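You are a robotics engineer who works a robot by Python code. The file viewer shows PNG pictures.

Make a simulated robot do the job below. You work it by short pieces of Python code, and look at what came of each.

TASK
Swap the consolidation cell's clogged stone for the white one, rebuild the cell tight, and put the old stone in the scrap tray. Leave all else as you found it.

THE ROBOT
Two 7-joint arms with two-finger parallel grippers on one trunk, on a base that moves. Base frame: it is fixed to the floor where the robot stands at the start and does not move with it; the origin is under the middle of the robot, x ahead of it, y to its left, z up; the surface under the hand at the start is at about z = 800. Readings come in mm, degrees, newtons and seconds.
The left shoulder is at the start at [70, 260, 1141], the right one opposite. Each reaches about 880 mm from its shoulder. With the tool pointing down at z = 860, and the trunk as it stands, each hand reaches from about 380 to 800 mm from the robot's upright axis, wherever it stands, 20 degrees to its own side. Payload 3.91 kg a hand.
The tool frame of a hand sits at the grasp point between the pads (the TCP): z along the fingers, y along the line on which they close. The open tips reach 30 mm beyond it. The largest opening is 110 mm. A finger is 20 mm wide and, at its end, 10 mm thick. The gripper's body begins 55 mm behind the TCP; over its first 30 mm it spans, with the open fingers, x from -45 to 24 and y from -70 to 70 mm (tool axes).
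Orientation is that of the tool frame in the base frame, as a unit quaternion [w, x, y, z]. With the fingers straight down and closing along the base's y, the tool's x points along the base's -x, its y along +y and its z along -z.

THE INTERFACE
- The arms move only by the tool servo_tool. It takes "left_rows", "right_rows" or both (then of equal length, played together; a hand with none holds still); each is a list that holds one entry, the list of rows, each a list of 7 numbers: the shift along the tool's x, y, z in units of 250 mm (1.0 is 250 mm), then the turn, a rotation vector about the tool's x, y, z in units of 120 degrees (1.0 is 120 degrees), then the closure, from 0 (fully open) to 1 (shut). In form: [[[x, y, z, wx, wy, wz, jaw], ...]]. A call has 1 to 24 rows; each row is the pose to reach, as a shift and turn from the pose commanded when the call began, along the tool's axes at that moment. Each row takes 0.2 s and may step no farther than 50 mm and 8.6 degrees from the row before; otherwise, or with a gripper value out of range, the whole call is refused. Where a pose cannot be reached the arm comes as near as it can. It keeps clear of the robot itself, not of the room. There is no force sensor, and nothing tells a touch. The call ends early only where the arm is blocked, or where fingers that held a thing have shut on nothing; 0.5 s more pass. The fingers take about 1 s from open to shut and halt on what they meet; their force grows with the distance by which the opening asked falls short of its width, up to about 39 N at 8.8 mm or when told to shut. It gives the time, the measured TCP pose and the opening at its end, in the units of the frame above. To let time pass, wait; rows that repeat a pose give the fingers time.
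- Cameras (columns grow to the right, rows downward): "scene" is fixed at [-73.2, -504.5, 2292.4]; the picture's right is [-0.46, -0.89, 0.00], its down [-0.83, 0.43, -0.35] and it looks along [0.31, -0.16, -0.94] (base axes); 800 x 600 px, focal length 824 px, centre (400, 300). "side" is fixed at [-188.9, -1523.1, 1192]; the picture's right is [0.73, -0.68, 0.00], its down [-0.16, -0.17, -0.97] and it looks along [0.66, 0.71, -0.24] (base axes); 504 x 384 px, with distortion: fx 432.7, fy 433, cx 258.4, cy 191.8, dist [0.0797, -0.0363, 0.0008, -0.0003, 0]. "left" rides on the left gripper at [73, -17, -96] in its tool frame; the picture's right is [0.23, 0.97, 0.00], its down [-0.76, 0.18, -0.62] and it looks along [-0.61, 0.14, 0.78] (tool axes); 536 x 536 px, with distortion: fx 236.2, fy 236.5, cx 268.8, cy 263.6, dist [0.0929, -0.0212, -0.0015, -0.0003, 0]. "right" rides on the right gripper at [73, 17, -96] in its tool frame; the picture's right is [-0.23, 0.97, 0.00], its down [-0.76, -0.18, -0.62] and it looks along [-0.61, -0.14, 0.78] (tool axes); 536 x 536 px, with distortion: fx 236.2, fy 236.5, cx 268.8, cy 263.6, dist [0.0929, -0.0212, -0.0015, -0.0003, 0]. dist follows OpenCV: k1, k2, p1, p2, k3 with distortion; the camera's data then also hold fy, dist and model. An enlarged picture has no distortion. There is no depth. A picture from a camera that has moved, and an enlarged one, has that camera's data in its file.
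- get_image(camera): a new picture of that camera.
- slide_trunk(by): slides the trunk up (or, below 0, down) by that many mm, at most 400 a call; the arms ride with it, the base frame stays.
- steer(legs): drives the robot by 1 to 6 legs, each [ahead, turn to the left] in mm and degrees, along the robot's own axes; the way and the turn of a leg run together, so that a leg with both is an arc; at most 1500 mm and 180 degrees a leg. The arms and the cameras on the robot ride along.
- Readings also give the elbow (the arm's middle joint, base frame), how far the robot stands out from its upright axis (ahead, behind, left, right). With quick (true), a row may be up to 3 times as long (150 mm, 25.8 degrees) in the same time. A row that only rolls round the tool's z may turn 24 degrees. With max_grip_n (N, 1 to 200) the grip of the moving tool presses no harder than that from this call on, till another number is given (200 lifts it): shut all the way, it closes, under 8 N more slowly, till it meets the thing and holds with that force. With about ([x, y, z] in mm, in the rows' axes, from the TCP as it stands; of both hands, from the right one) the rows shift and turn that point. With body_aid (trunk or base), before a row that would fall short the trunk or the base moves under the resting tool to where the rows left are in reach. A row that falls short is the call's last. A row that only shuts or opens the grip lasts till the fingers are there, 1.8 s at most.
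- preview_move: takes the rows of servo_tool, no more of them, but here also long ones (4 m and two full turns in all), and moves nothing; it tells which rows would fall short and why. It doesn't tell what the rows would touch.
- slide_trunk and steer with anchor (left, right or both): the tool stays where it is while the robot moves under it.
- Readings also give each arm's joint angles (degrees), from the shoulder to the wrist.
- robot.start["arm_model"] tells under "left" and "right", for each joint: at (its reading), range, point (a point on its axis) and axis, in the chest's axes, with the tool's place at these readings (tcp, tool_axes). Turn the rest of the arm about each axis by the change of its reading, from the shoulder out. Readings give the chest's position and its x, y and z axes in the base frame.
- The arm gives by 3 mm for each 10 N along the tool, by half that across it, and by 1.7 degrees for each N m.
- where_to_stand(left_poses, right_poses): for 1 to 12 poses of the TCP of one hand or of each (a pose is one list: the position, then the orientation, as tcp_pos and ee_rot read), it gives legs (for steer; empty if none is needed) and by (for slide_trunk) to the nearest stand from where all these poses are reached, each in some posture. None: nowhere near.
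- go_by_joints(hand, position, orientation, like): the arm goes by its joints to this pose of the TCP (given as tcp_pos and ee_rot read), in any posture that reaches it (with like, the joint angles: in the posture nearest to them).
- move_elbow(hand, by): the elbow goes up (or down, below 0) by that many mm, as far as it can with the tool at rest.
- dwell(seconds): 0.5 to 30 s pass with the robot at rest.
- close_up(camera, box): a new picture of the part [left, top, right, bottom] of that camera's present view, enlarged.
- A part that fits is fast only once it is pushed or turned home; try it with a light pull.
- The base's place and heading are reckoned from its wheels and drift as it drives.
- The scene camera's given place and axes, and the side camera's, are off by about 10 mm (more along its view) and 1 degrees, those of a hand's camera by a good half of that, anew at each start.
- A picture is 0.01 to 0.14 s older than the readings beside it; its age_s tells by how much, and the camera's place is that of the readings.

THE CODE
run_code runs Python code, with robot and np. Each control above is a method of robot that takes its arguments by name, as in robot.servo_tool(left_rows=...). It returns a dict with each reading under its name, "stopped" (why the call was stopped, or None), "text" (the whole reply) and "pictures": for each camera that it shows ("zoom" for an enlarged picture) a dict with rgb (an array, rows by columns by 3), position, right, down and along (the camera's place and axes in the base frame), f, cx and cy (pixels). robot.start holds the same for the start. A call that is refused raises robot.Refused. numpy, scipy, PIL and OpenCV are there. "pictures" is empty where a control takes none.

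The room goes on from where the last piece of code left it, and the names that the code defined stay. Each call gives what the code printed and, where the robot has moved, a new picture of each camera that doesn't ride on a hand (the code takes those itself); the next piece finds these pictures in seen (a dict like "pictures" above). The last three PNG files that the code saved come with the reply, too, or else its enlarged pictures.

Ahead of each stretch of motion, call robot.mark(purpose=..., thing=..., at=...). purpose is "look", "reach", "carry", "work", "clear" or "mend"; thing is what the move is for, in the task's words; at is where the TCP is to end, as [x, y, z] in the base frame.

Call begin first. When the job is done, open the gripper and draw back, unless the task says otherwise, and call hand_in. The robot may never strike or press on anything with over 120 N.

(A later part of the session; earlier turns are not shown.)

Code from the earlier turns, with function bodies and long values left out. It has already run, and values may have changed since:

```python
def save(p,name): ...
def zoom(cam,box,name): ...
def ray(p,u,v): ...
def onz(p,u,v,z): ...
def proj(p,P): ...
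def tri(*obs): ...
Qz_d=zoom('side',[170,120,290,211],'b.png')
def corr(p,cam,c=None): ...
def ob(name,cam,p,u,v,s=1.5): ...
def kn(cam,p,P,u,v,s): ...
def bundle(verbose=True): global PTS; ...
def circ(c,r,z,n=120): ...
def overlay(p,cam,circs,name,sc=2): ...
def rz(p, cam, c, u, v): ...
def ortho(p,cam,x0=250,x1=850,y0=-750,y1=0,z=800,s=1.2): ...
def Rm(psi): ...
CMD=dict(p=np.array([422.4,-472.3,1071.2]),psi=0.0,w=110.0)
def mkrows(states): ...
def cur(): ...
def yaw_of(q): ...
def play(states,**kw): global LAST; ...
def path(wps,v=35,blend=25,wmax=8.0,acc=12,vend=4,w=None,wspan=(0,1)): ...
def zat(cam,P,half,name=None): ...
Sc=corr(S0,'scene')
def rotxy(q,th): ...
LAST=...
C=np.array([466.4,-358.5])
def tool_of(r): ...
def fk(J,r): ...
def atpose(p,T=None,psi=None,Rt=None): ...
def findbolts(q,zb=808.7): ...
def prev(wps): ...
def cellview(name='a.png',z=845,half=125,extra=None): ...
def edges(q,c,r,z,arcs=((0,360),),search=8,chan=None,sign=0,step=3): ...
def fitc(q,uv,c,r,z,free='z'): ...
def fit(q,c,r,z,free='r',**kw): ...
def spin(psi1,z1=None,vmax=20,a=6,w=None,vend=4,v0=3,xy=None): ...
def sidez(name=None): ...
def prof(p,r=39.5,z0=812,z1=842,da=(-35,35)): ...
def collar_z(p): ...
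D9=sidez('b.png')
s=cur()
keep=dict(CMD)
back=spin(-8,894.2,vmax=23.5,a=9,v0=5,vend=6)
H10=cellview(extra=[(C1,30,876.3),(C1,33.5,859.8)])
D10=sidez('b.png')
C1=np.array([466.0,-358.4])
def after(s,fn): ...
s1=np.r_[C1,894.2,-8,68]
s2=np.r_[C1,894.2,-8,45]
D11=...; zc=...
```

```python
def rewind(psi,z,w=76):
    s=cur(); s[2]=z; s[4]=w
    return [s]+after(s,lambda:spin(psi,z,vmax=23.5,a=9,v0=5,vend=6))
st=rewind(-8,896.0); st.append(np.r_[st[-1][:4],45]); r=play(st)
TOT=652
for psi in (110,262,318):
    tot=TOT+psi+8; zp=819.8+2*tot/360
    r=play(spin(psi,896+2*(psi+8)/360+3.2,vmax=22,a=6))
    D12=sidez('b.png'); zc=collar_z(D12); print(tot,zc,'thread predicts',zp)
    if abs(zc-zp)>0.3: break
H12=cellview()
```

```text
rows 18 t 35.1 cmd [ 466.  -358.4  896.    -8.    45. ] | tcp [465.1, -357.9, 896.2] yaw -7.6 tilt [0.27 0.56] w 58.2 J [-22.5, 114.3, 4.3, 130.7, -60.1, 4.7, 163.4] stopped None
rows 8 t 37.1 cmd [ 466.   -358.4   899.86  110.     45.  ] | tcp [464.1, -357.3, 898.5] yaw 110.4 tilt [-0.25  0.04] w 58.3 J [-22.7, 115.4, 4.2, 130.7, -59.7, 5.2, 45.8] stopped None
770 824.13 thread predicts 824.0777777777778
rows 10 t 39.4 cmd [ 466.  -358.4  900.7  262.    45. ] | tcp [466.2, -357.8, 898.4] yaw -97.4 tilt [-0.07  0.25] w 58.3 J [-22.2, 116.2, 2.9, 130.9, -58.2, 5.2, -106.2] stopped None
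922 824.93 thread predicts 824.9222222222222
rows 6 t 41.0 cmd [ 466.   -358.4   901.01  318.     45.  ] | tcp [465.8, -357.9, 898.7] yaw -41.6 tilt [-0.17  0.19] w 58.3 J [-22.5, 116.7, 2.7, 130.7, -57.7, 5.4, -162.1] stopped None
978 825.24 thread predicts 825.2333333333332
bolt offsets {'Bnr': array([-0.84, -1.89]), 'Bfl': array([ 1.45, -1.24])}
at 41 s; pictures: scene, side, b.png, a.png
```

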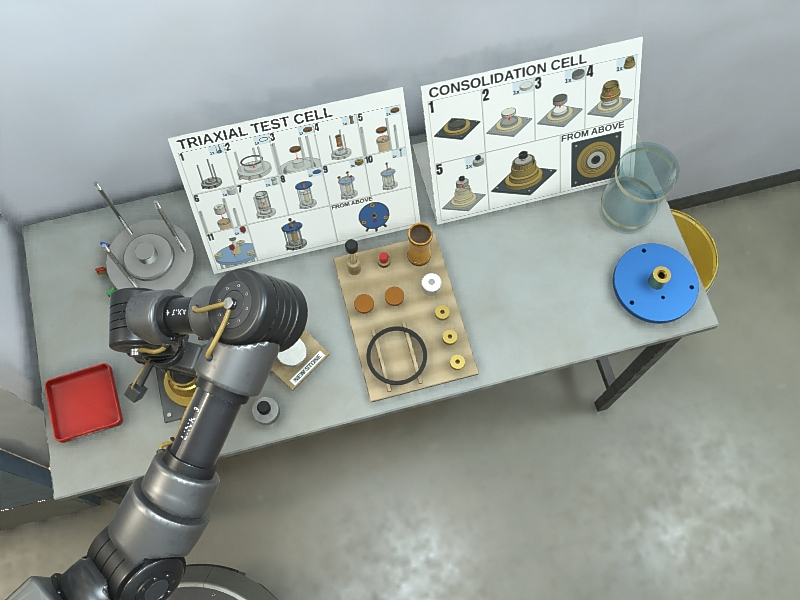

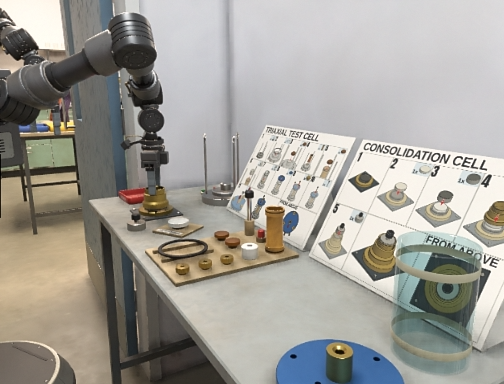

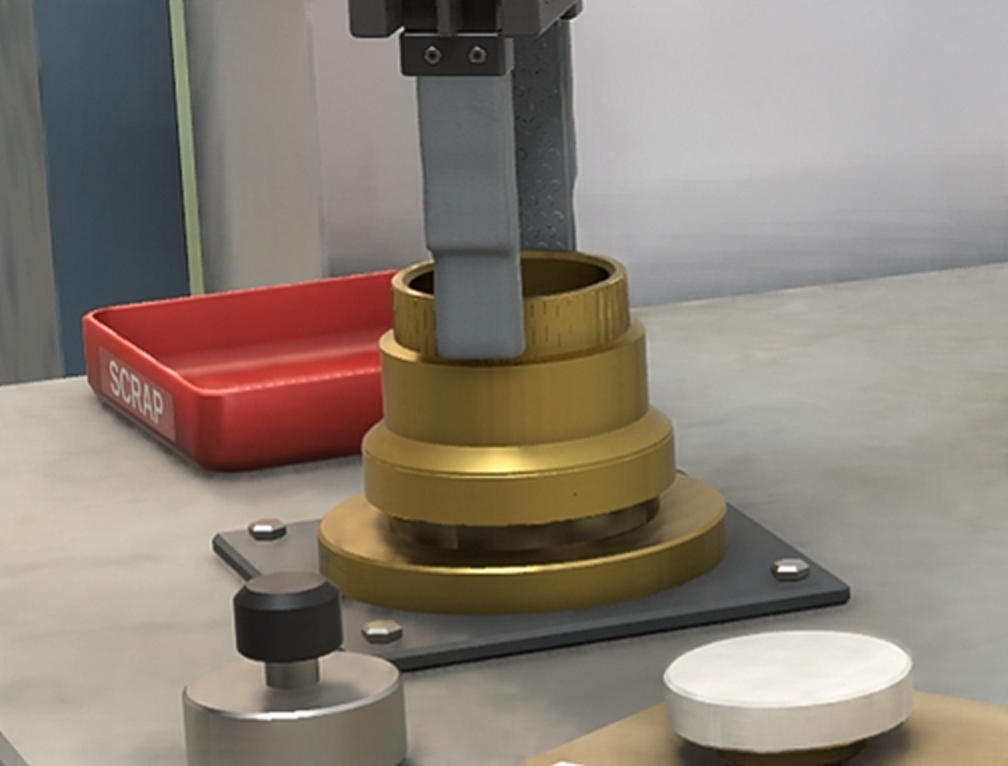

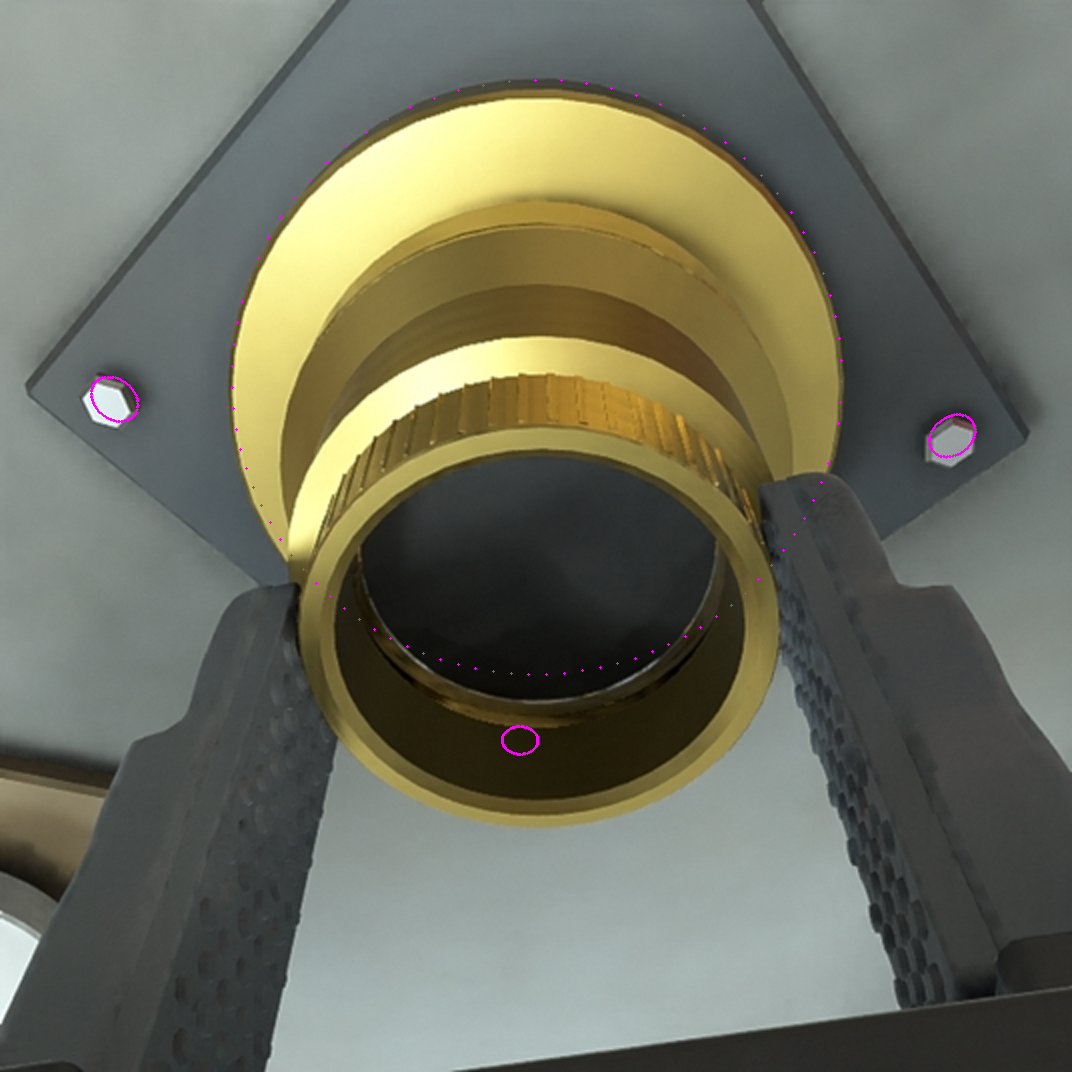

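```python
st=rewind(-8,897.8); st.append(np.r_[st[-1][:4],45]); r=play(st)
H13a=cellview()
TOT=978
for psi in (150,318):
    tot=TOT+psi+8; zp=819.8+2*tot/360
    r=play(spin(psi,897.8+2*(psi+8)/360+3.2,vmax=22,a=6))
    D13=sidez('b.png'); zc=collar_z(D13); print(tot,zc,'thread predicts',zp)
    if abs(zc-zp)>0.3: break
H13=cellview()
```

```text
rows 18 t 45.2 cmd [ 466.  -358.4  897.8   -8.    45. ] | tcp [465.7, -358.2, 897.9] yaw -8.0 tilt [0.12 0.11] w 58.3 J [-22.8, 114.6, 5.0, 130.8, -60.5, 4.9, 164.3] stopped None
bolt offsets {'Bnr': array([-0.34, -0.49])}
rows 10 t 47.6 cmd [ 466.   -358.4   901.88  150.     45.  ] | tcp [465.4, -357.6, 899.8] yaw 150.6 tilt [-0.05  0.25] w 58.3 J [-21.7, 115.7, 3.3, 130.9, -59.2, 5.4, 5.7] stopped None
1136 827.44 thread predicts 826.1111111111111
bolt offsets {'Bnr': array([-1.82,  1.28]), 'Bfl': array([-0.13,  0.73])}
at 48 s; pictures: scene, side, b.png, a.png
```

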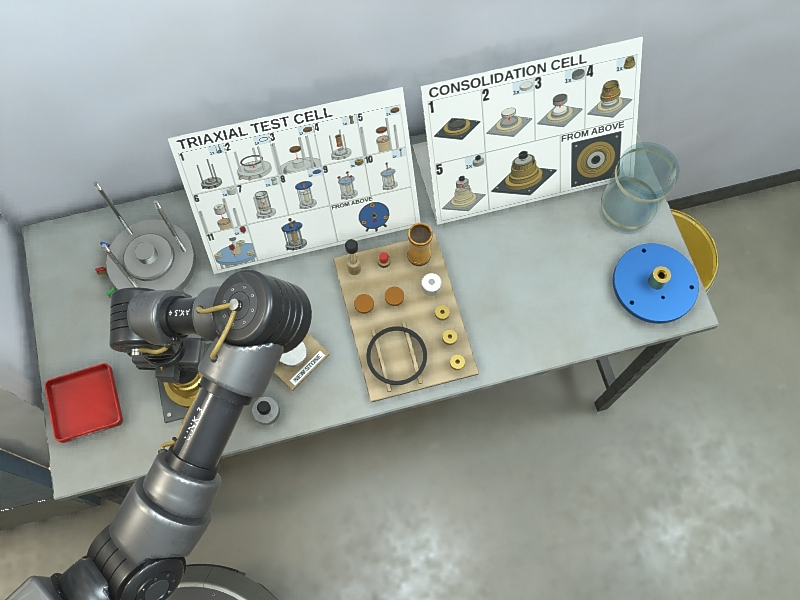

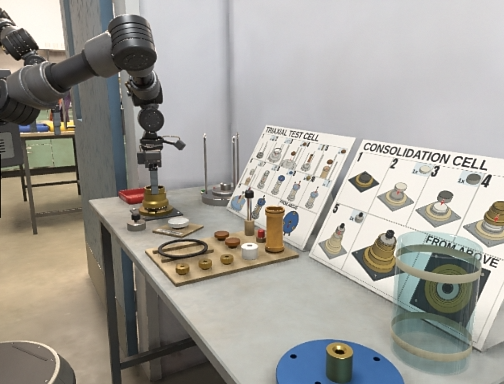

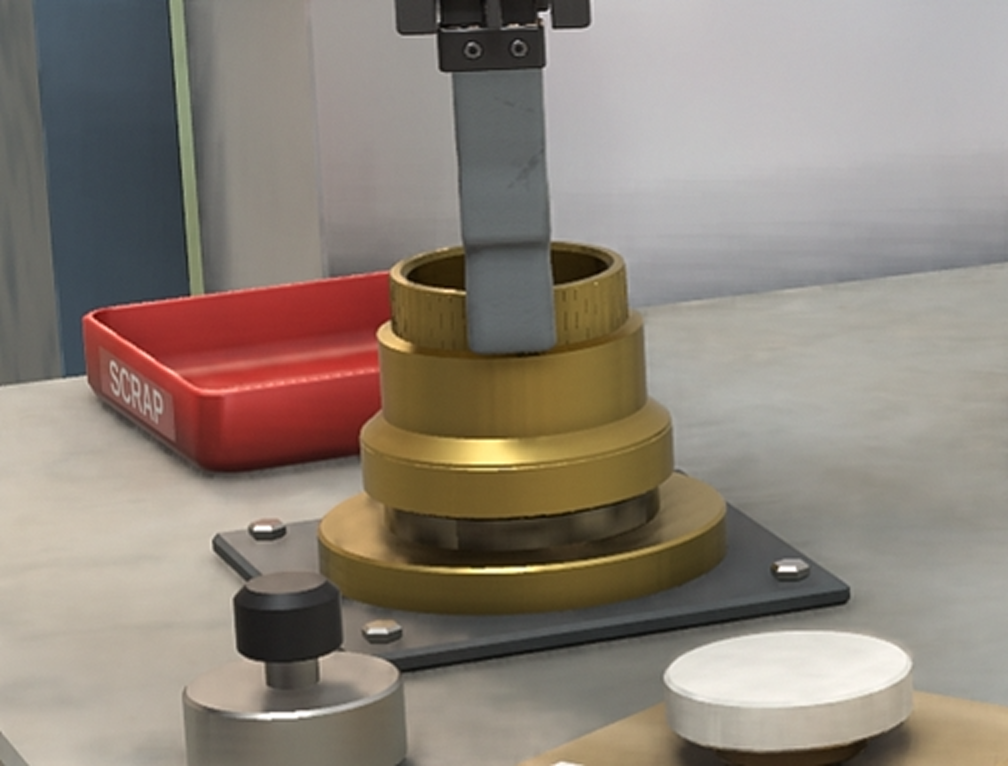

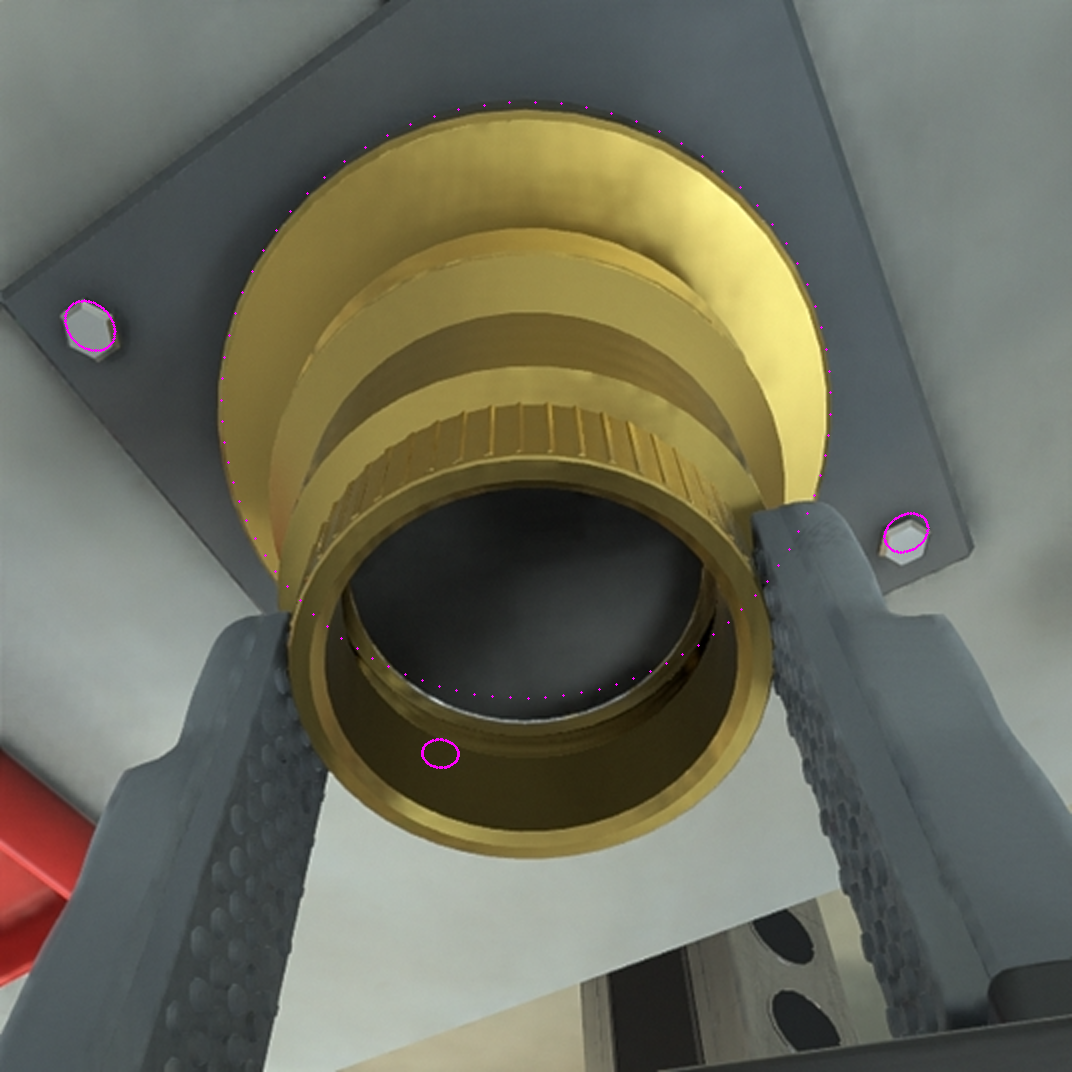

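```python
PC=np.array([546,-598.]); PB=np.array([556,-488.])
print('poster top-left',tri((Sc,168,138),(corr(Qz_d,'side'),404,20)))
t=prev([[*C1,955,150],[*PC,945,90],[*PC,874,90]]); print(t)
assert 'every row' in t
robot.mark(purpose='carry',thing="the consolidation cell's brass collar",at=[*PC,873])
up=[np.r_[C1+[0.2,-0.2],z,150,45] for z in (905,912,922,934,947)]
rest=after(up[-1],lambda:path([[C1[0]+.2,C1[1]-.2,962,150],[*PC,935,90],[*PC,882,90]],blend=30,v=36,acc=14))
r=play(up+rest)
D14=sidez('a.png'); D14b=zat('side',[*PC,830],42,'b.png'); S14=zat('scene',[*C,835],60,'c.png')
```

```text
poster top-left (array([ 793.64, -512.71, 1064.95]), [1.0, 1.0])
every row is in reach
rows 17 t 52.1 cmd [ 546. -598.  882.   90.   45.] | tcp [545.5, -597.6, 882.0] yaw 90.2 tilt [-0.24  0.24] w 58.3 J [-19.9, 106.6, -8.5, 77.7, -64.6, 21.4, 12.2] stopped None
at 52 s; pictures: scene, side, a.png, b.png, c.png
```

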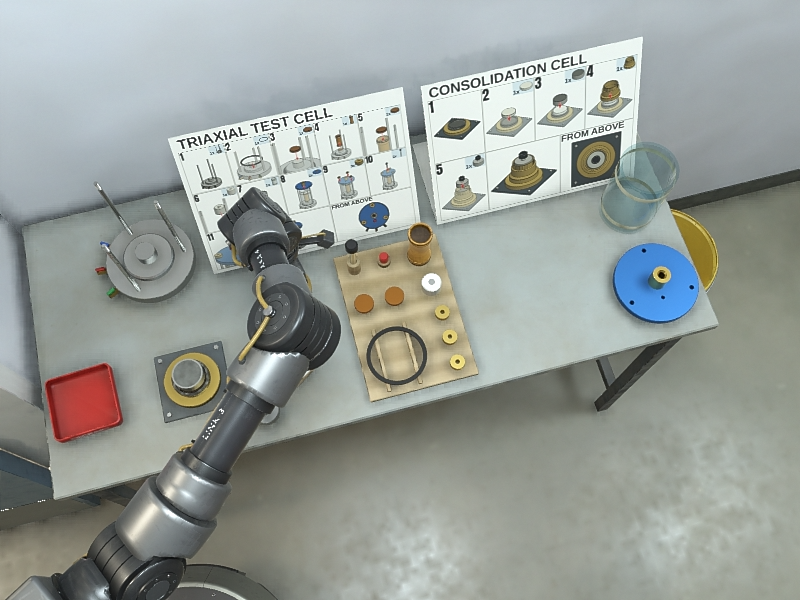

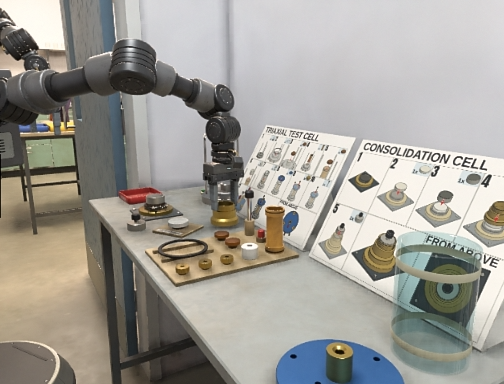

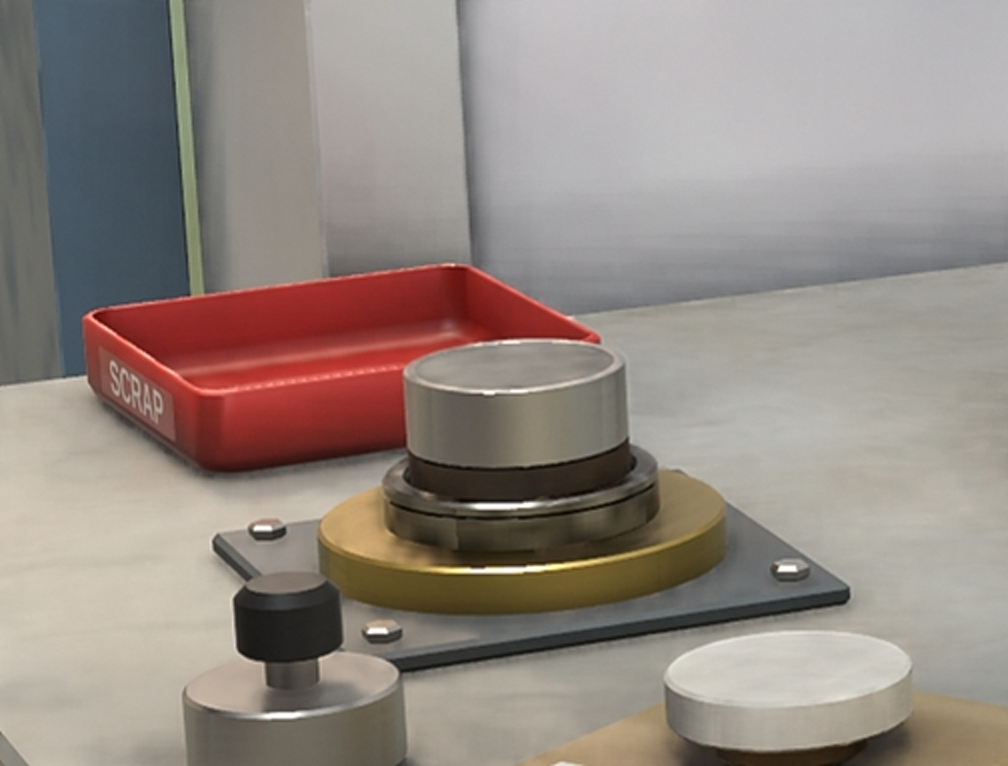

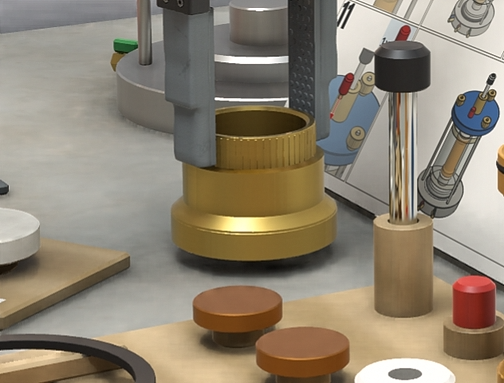

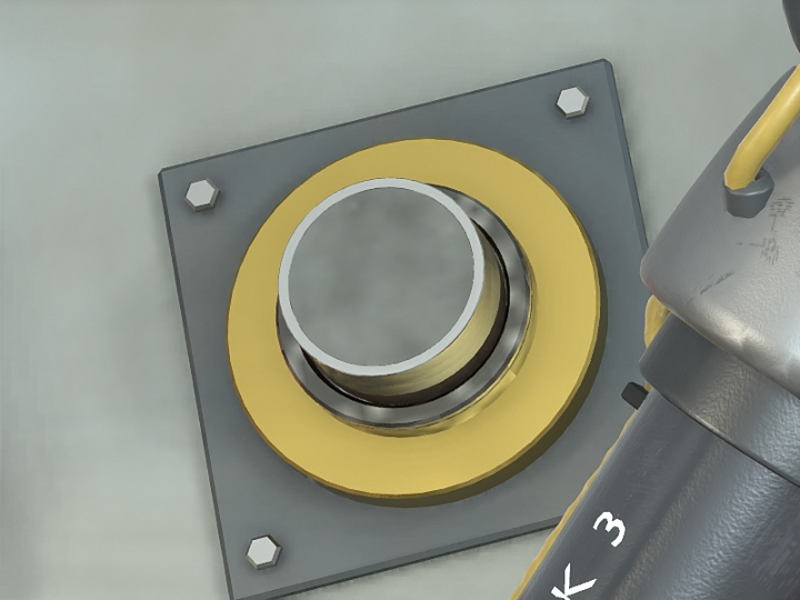

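```python
for n,uv in dict(ringTL=(403,372),ringTR=(626,361),ringBL=(407,448),ringBR=(629,437),bossL=(382,482),bossR=(657,468)).items(): print(n,rz(D14,'side',C,uv[0]/2,uv[1]/2))
def zfront(p,c,r,u,v):
    o,d=ray(corr(p,'side'),u,v); e=o[:2]-c; a=d[:2]@d[:2]; b=e@d[:2]; t=(-b-np.sqrt(b*b-a*(e@e-r*r)))/a; return round(float(o[2]+t*d[2]),1)
print('ring top',zfront(D14,C,28,519/2,394/2),'ring bottom',zfront(D14,C,28,521/2,468/2),'boss top',zfront(D14,C,34.3,522/2,508/2),'boss groove',zfront(D14,C,34.8,522/2,517/2))
print('collar bottom',zfront(D14b,PC,39.5,254,261))
overlay(D14,'side',[(C,28,856),(C,28,836),(C,35,827.5),(C,29.5,828)],'a.png',3)
q=corr(S14,'scene'); print(fit(q,C,51.5,816,chan=[1,.5,-1.5],sign=-1,arcs=((-60,120),)),fit(q,C,27.7,856,chan=[1,1,1],sign=-1,search=6))
```

```text
ringTL (27.8, 856.7)
ringTR (28.3, 856.4)
ringBL (27.9, 836.5)
ringBR (28.1, 836.0)
bossL (34.7, 827.9)
bossR (34.8, 827.3)
ring top 856.1 ring bottom 836.7 boss top 827.9 boss groove 825.7
collar bottom 809.2
(array([ 466.8 , -358.6 ,   51.85]), 0.05, 60) (array([ 466.78, -359.17,   27.68]), 0.07, 120)
at 52 s; pictures: a.png
```

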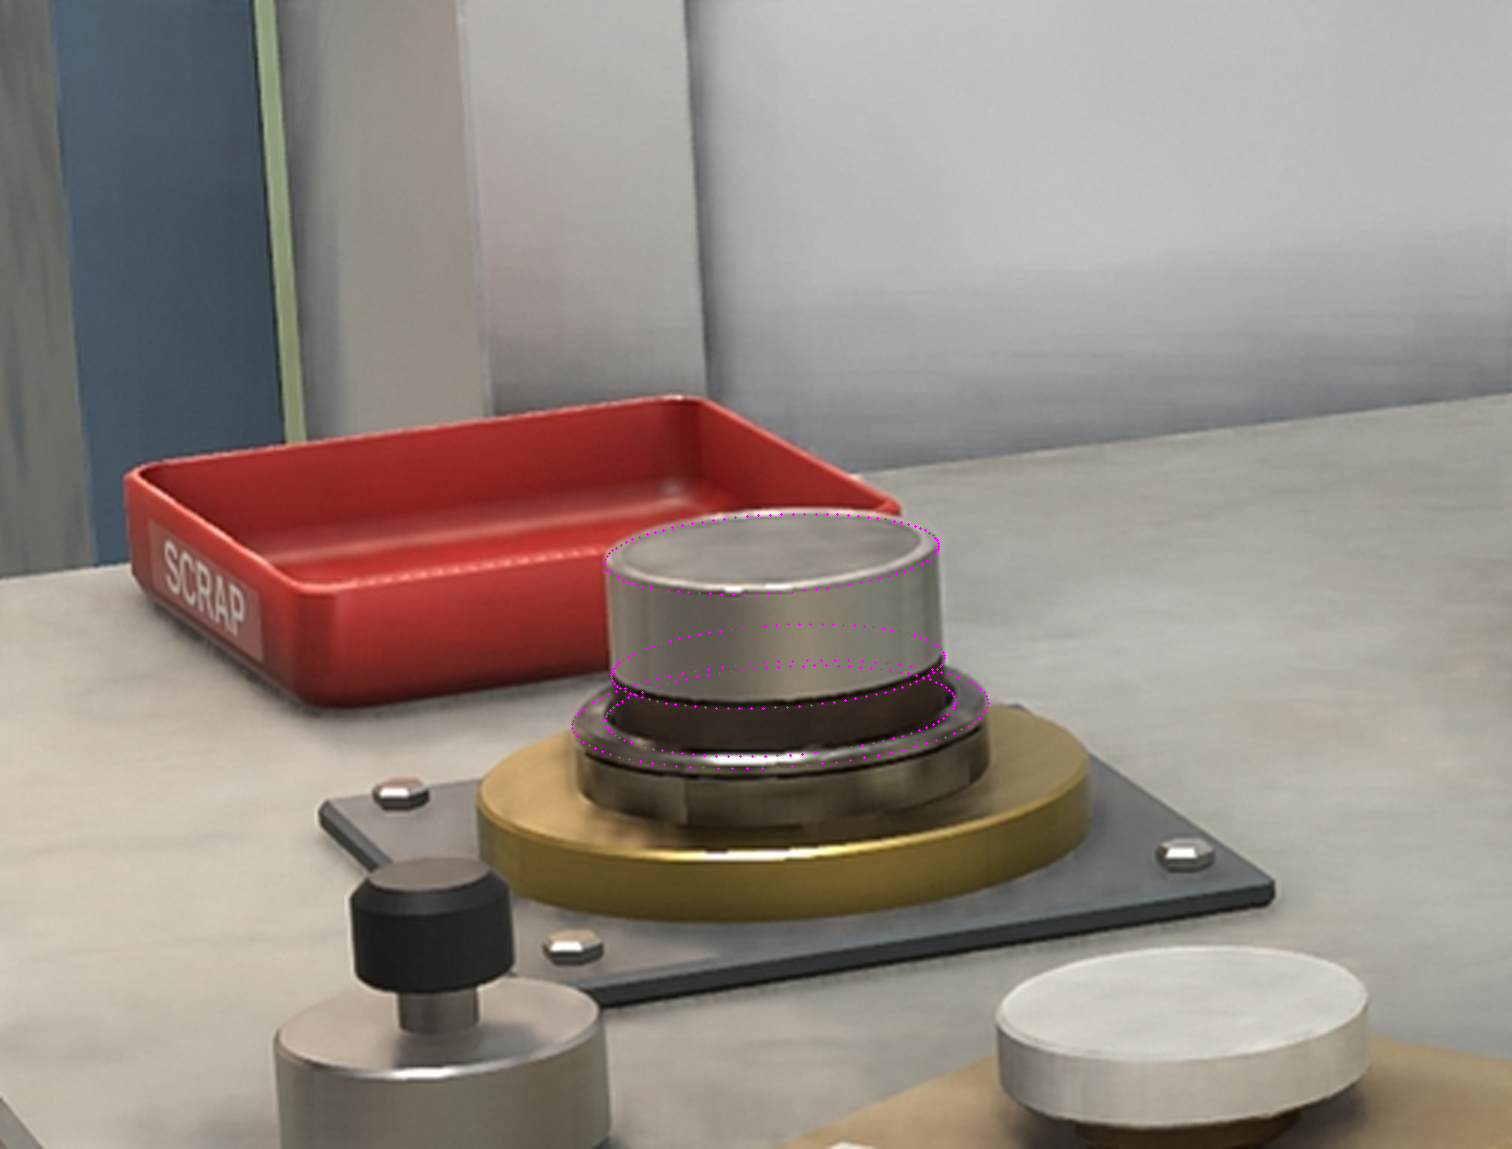

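```python
st=path([[*PC,872.2,90]],v=8,vend=2); st.append(np.r_[st[-1][:4],78]); r=play(st); COLZ=872.2
H15=atpose(zat('right',[*PC,830],125,'c.png'))
robot.mark(purpose='reach',thing="the consolidation cell's specimen ring",at=[*C1,871])
r=play(path([[*PC,925,90],[*C1,925,60],[*C1,896,60]],blend=30,v=38,acc=14))
H16=cellview(z=835,extra=[(C,28,856.3),(C,35,827.5)]); D16=sidez('b.png')
q=corr(H16,'right')
print('base',fit(q,C,51.5,816,arcs=((130,350),),chan=[1,.5,-1.5],sign=-1,search=12))
```

```text
rows 3 t 53.1 cmd [ 546.  -598.   872.2   90.    78. ] | tcp [545.9, -598.1, 872.6] yaw 90.2 tilt [-0.24  0.24] w 78.4 J [-21.9, 106.1, -7.5, 77.6, -63.5, 21.1, 12.5] stopped None
rows 12 t 56.3 cmd [ 466.  -358.4  896.    60.    78. ] | tcp [466.2, -360.1, 896.1] yaw 60.3 tilt [0.04 0.16] w 78.4 J [-23.3, 113.3, 6.4, 130.3, -62.2, 4.8, 95.5] stopped None
bolt offsets {'Bfl': array([-1.2 ,  1.17]), 'Bfr': array([-0.94,  1.29])}
base (array([ 465.63, -357.3 ,   51.82]), 0.04, 74)
at 56 s; pictures: scene, side, c.png, a.png, b.png
```

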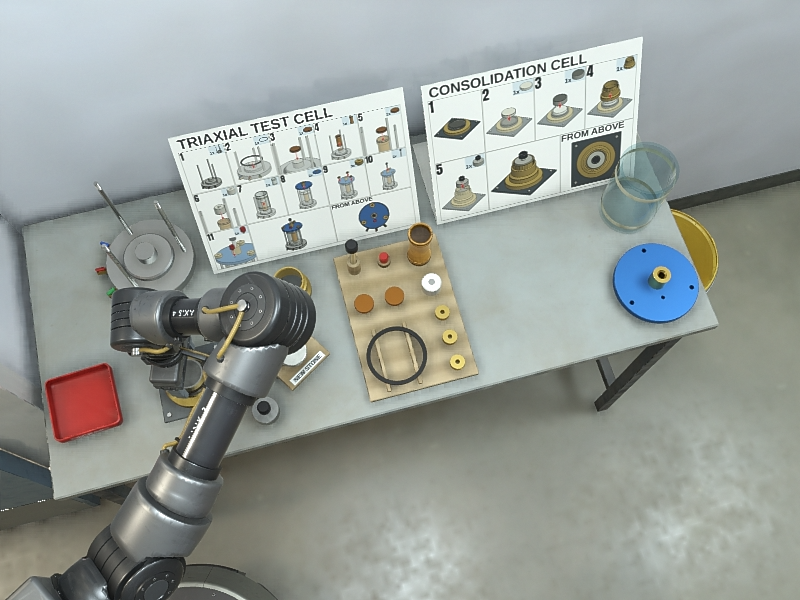

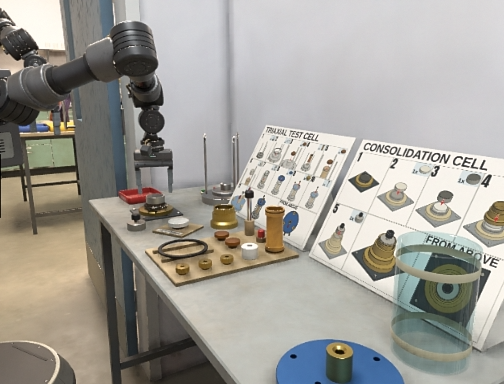

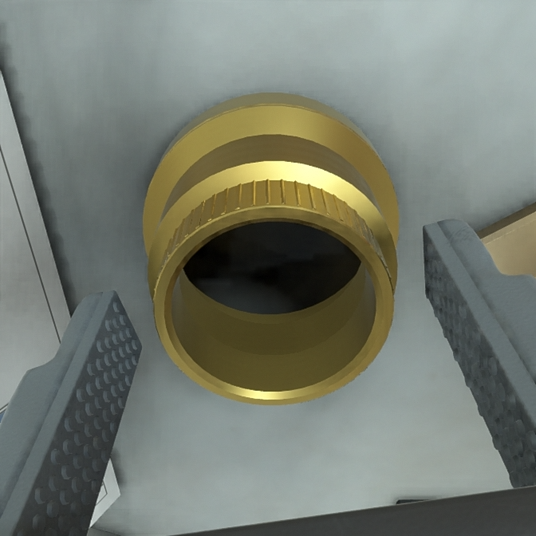

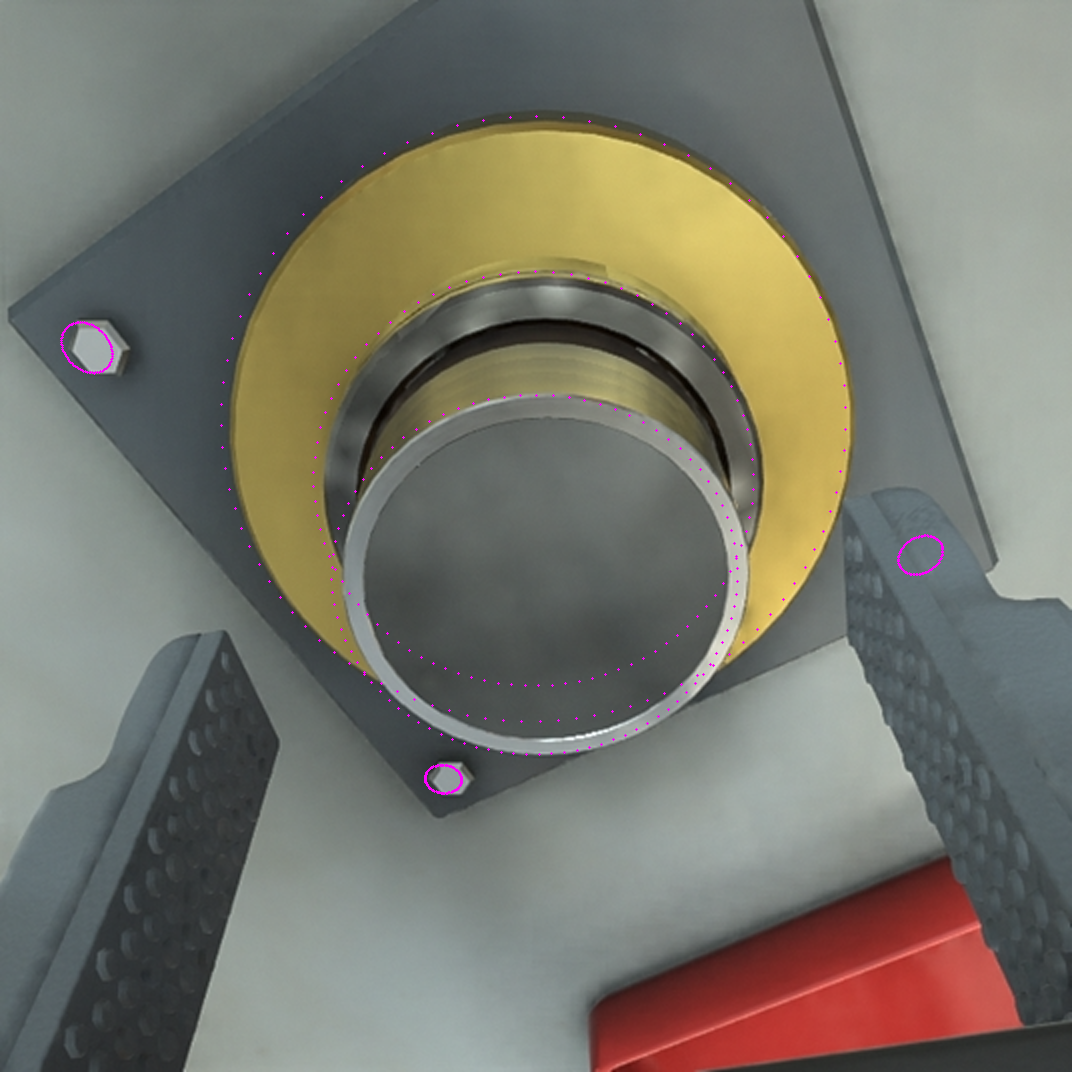

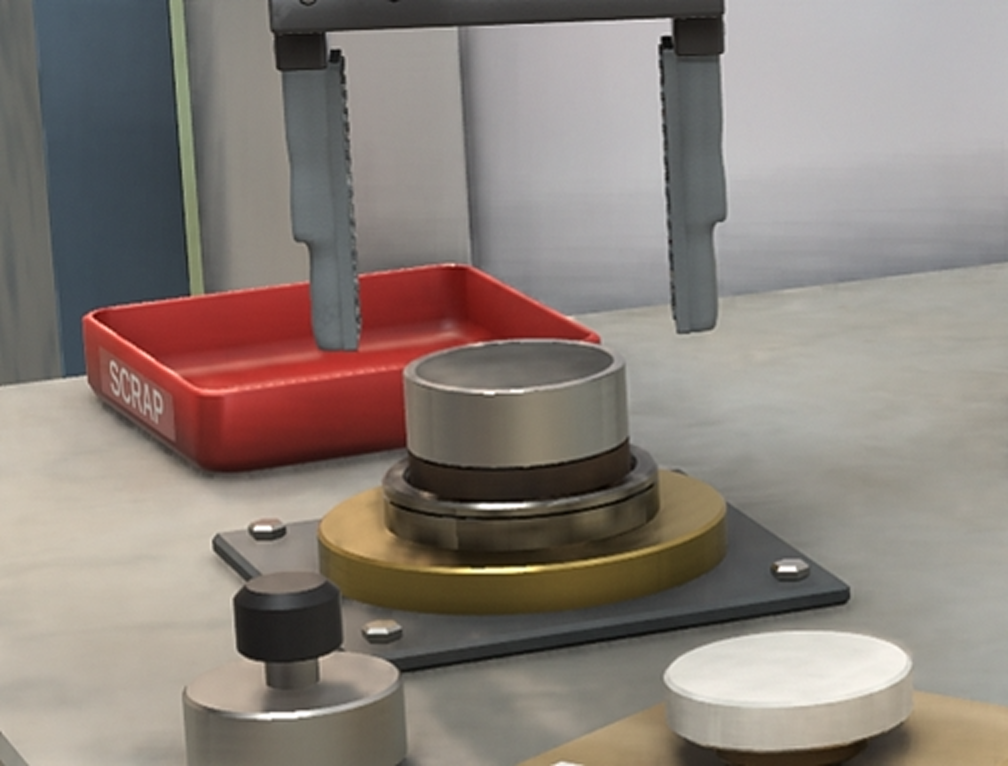

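```python
print('tips',rz(D16,'side',C-[4.9,8.7],170,175.5),rz(D16,'side',C-[4.9,8.7],348.5,166))
print('ring',fit(q,[465.7,-357.7],27.8,856.3,arcs=((-30,150),),search=6))
C2=np.array([465.9,-358.0])
st=path([[*C2,871,60]],v=14,w=70); st.append(np.r_[st[-1][:4],45]); r=play(st,max_grip_n=20)
H17=cellview(z=835,extra=[(C2,28,856.3),(C2,35,827.5)]); D17=sidez('b.png')
q=corr(H17,'right')
print('base',fit(q,C,51.5,816,arcs=((150,330),),chan=[1,.5,-1.5],sign=-1,search=12))
print('ring',fit(q,C2,27.8,856.3,arcs=((0,120),(180,300)),search=7))
```

```text
tips (42.7, 865.8) (46.3, 865.7)
ring (array([ 465.47, -357.43,   27.89]), 0.04, 60)
rows 4 t 58.4 cmd [ 465.9 -358.   871.    60.    45. ] | tcp [465.6, -357.7, 869.8] yaw 60.3 tilt [-0.02  0.26] w 54.8 J [-29.4, 112.7, 7.4, 129.2, -59.3, 1.2, 94.8] stopped None
bolt offsets {'Bnl': array([-0.49,  2.89])}
base (array([ 466.07, -356.74,   52.21]), 0.04, 60)
ring (array([ 465.59, -358.74,   26.81]), 0.21, 80)
at 58 s; pictures: scene, side, a.png, b.png
```

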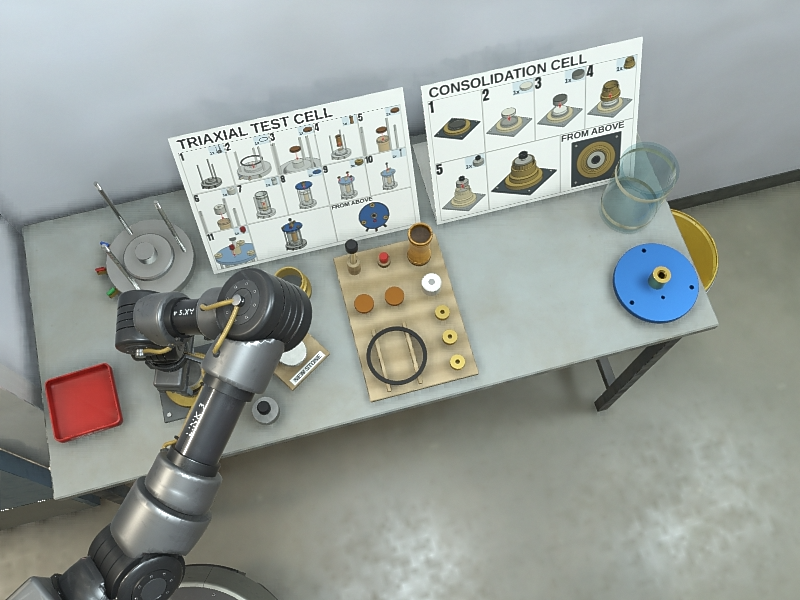

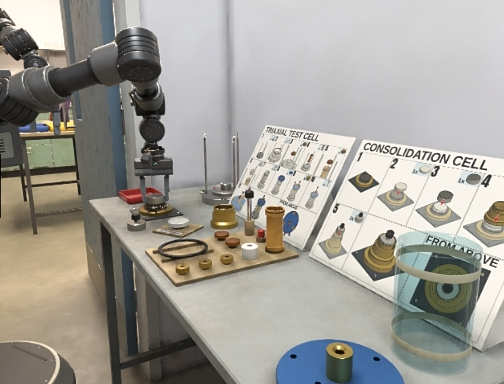

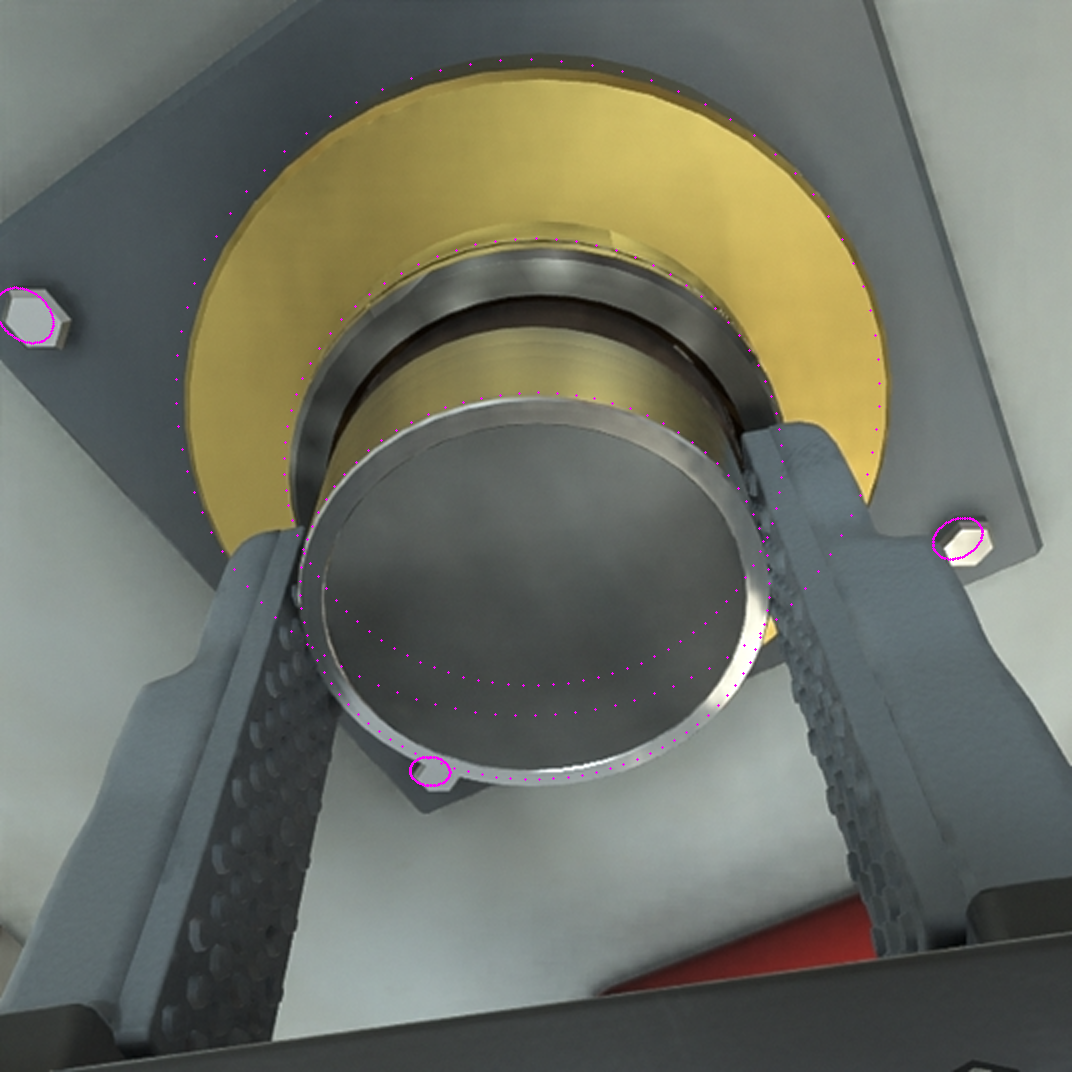

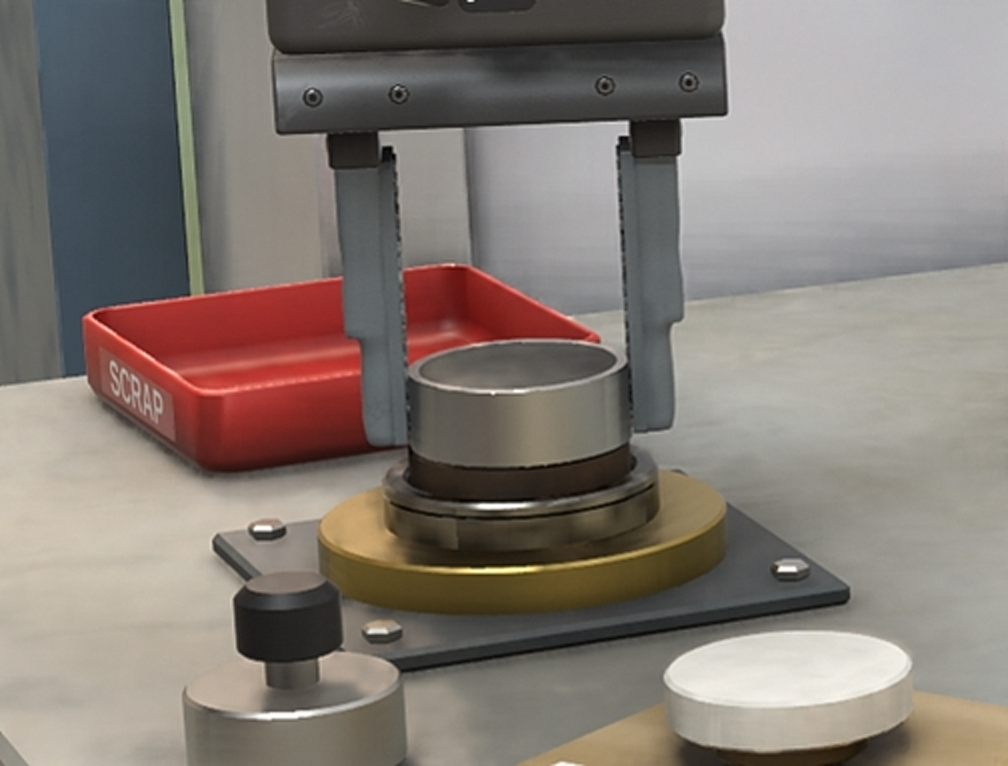

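```python
robot.mark(purpose='carry',thing="the consolidation cell's specimen ring",at=[*PB,834])
st=path([[*C2,900,60],[*PB,885,60],[*PB,834.2,60]],blend=18,v=30,acc=9,vend=1.5); r=play(st); RINGZ=834.2
D18=zat('side',[*PB,820],42,'b.png'); D18c=sidez('a.png'); S18=zat('scene',[*C,835],60,'c.png')
overlay(D18,'side',[(PB,28,800),(PB,28,820)],'b.png')
```

```text
rows 12 t 61.2 cmd [ 556.  -488.   834.2   60.    45. ] | tcp [555.5, -485.9, 835.6] yaw 60.3 tilt [-0.02  0.26] w 54.8 J [-37.4, 110.2, 4.3, 95.1, -54.1, 13.2, 64.7] stopped None
at 61 s; pictures: scene, side, a.png, c.png, b.png
```

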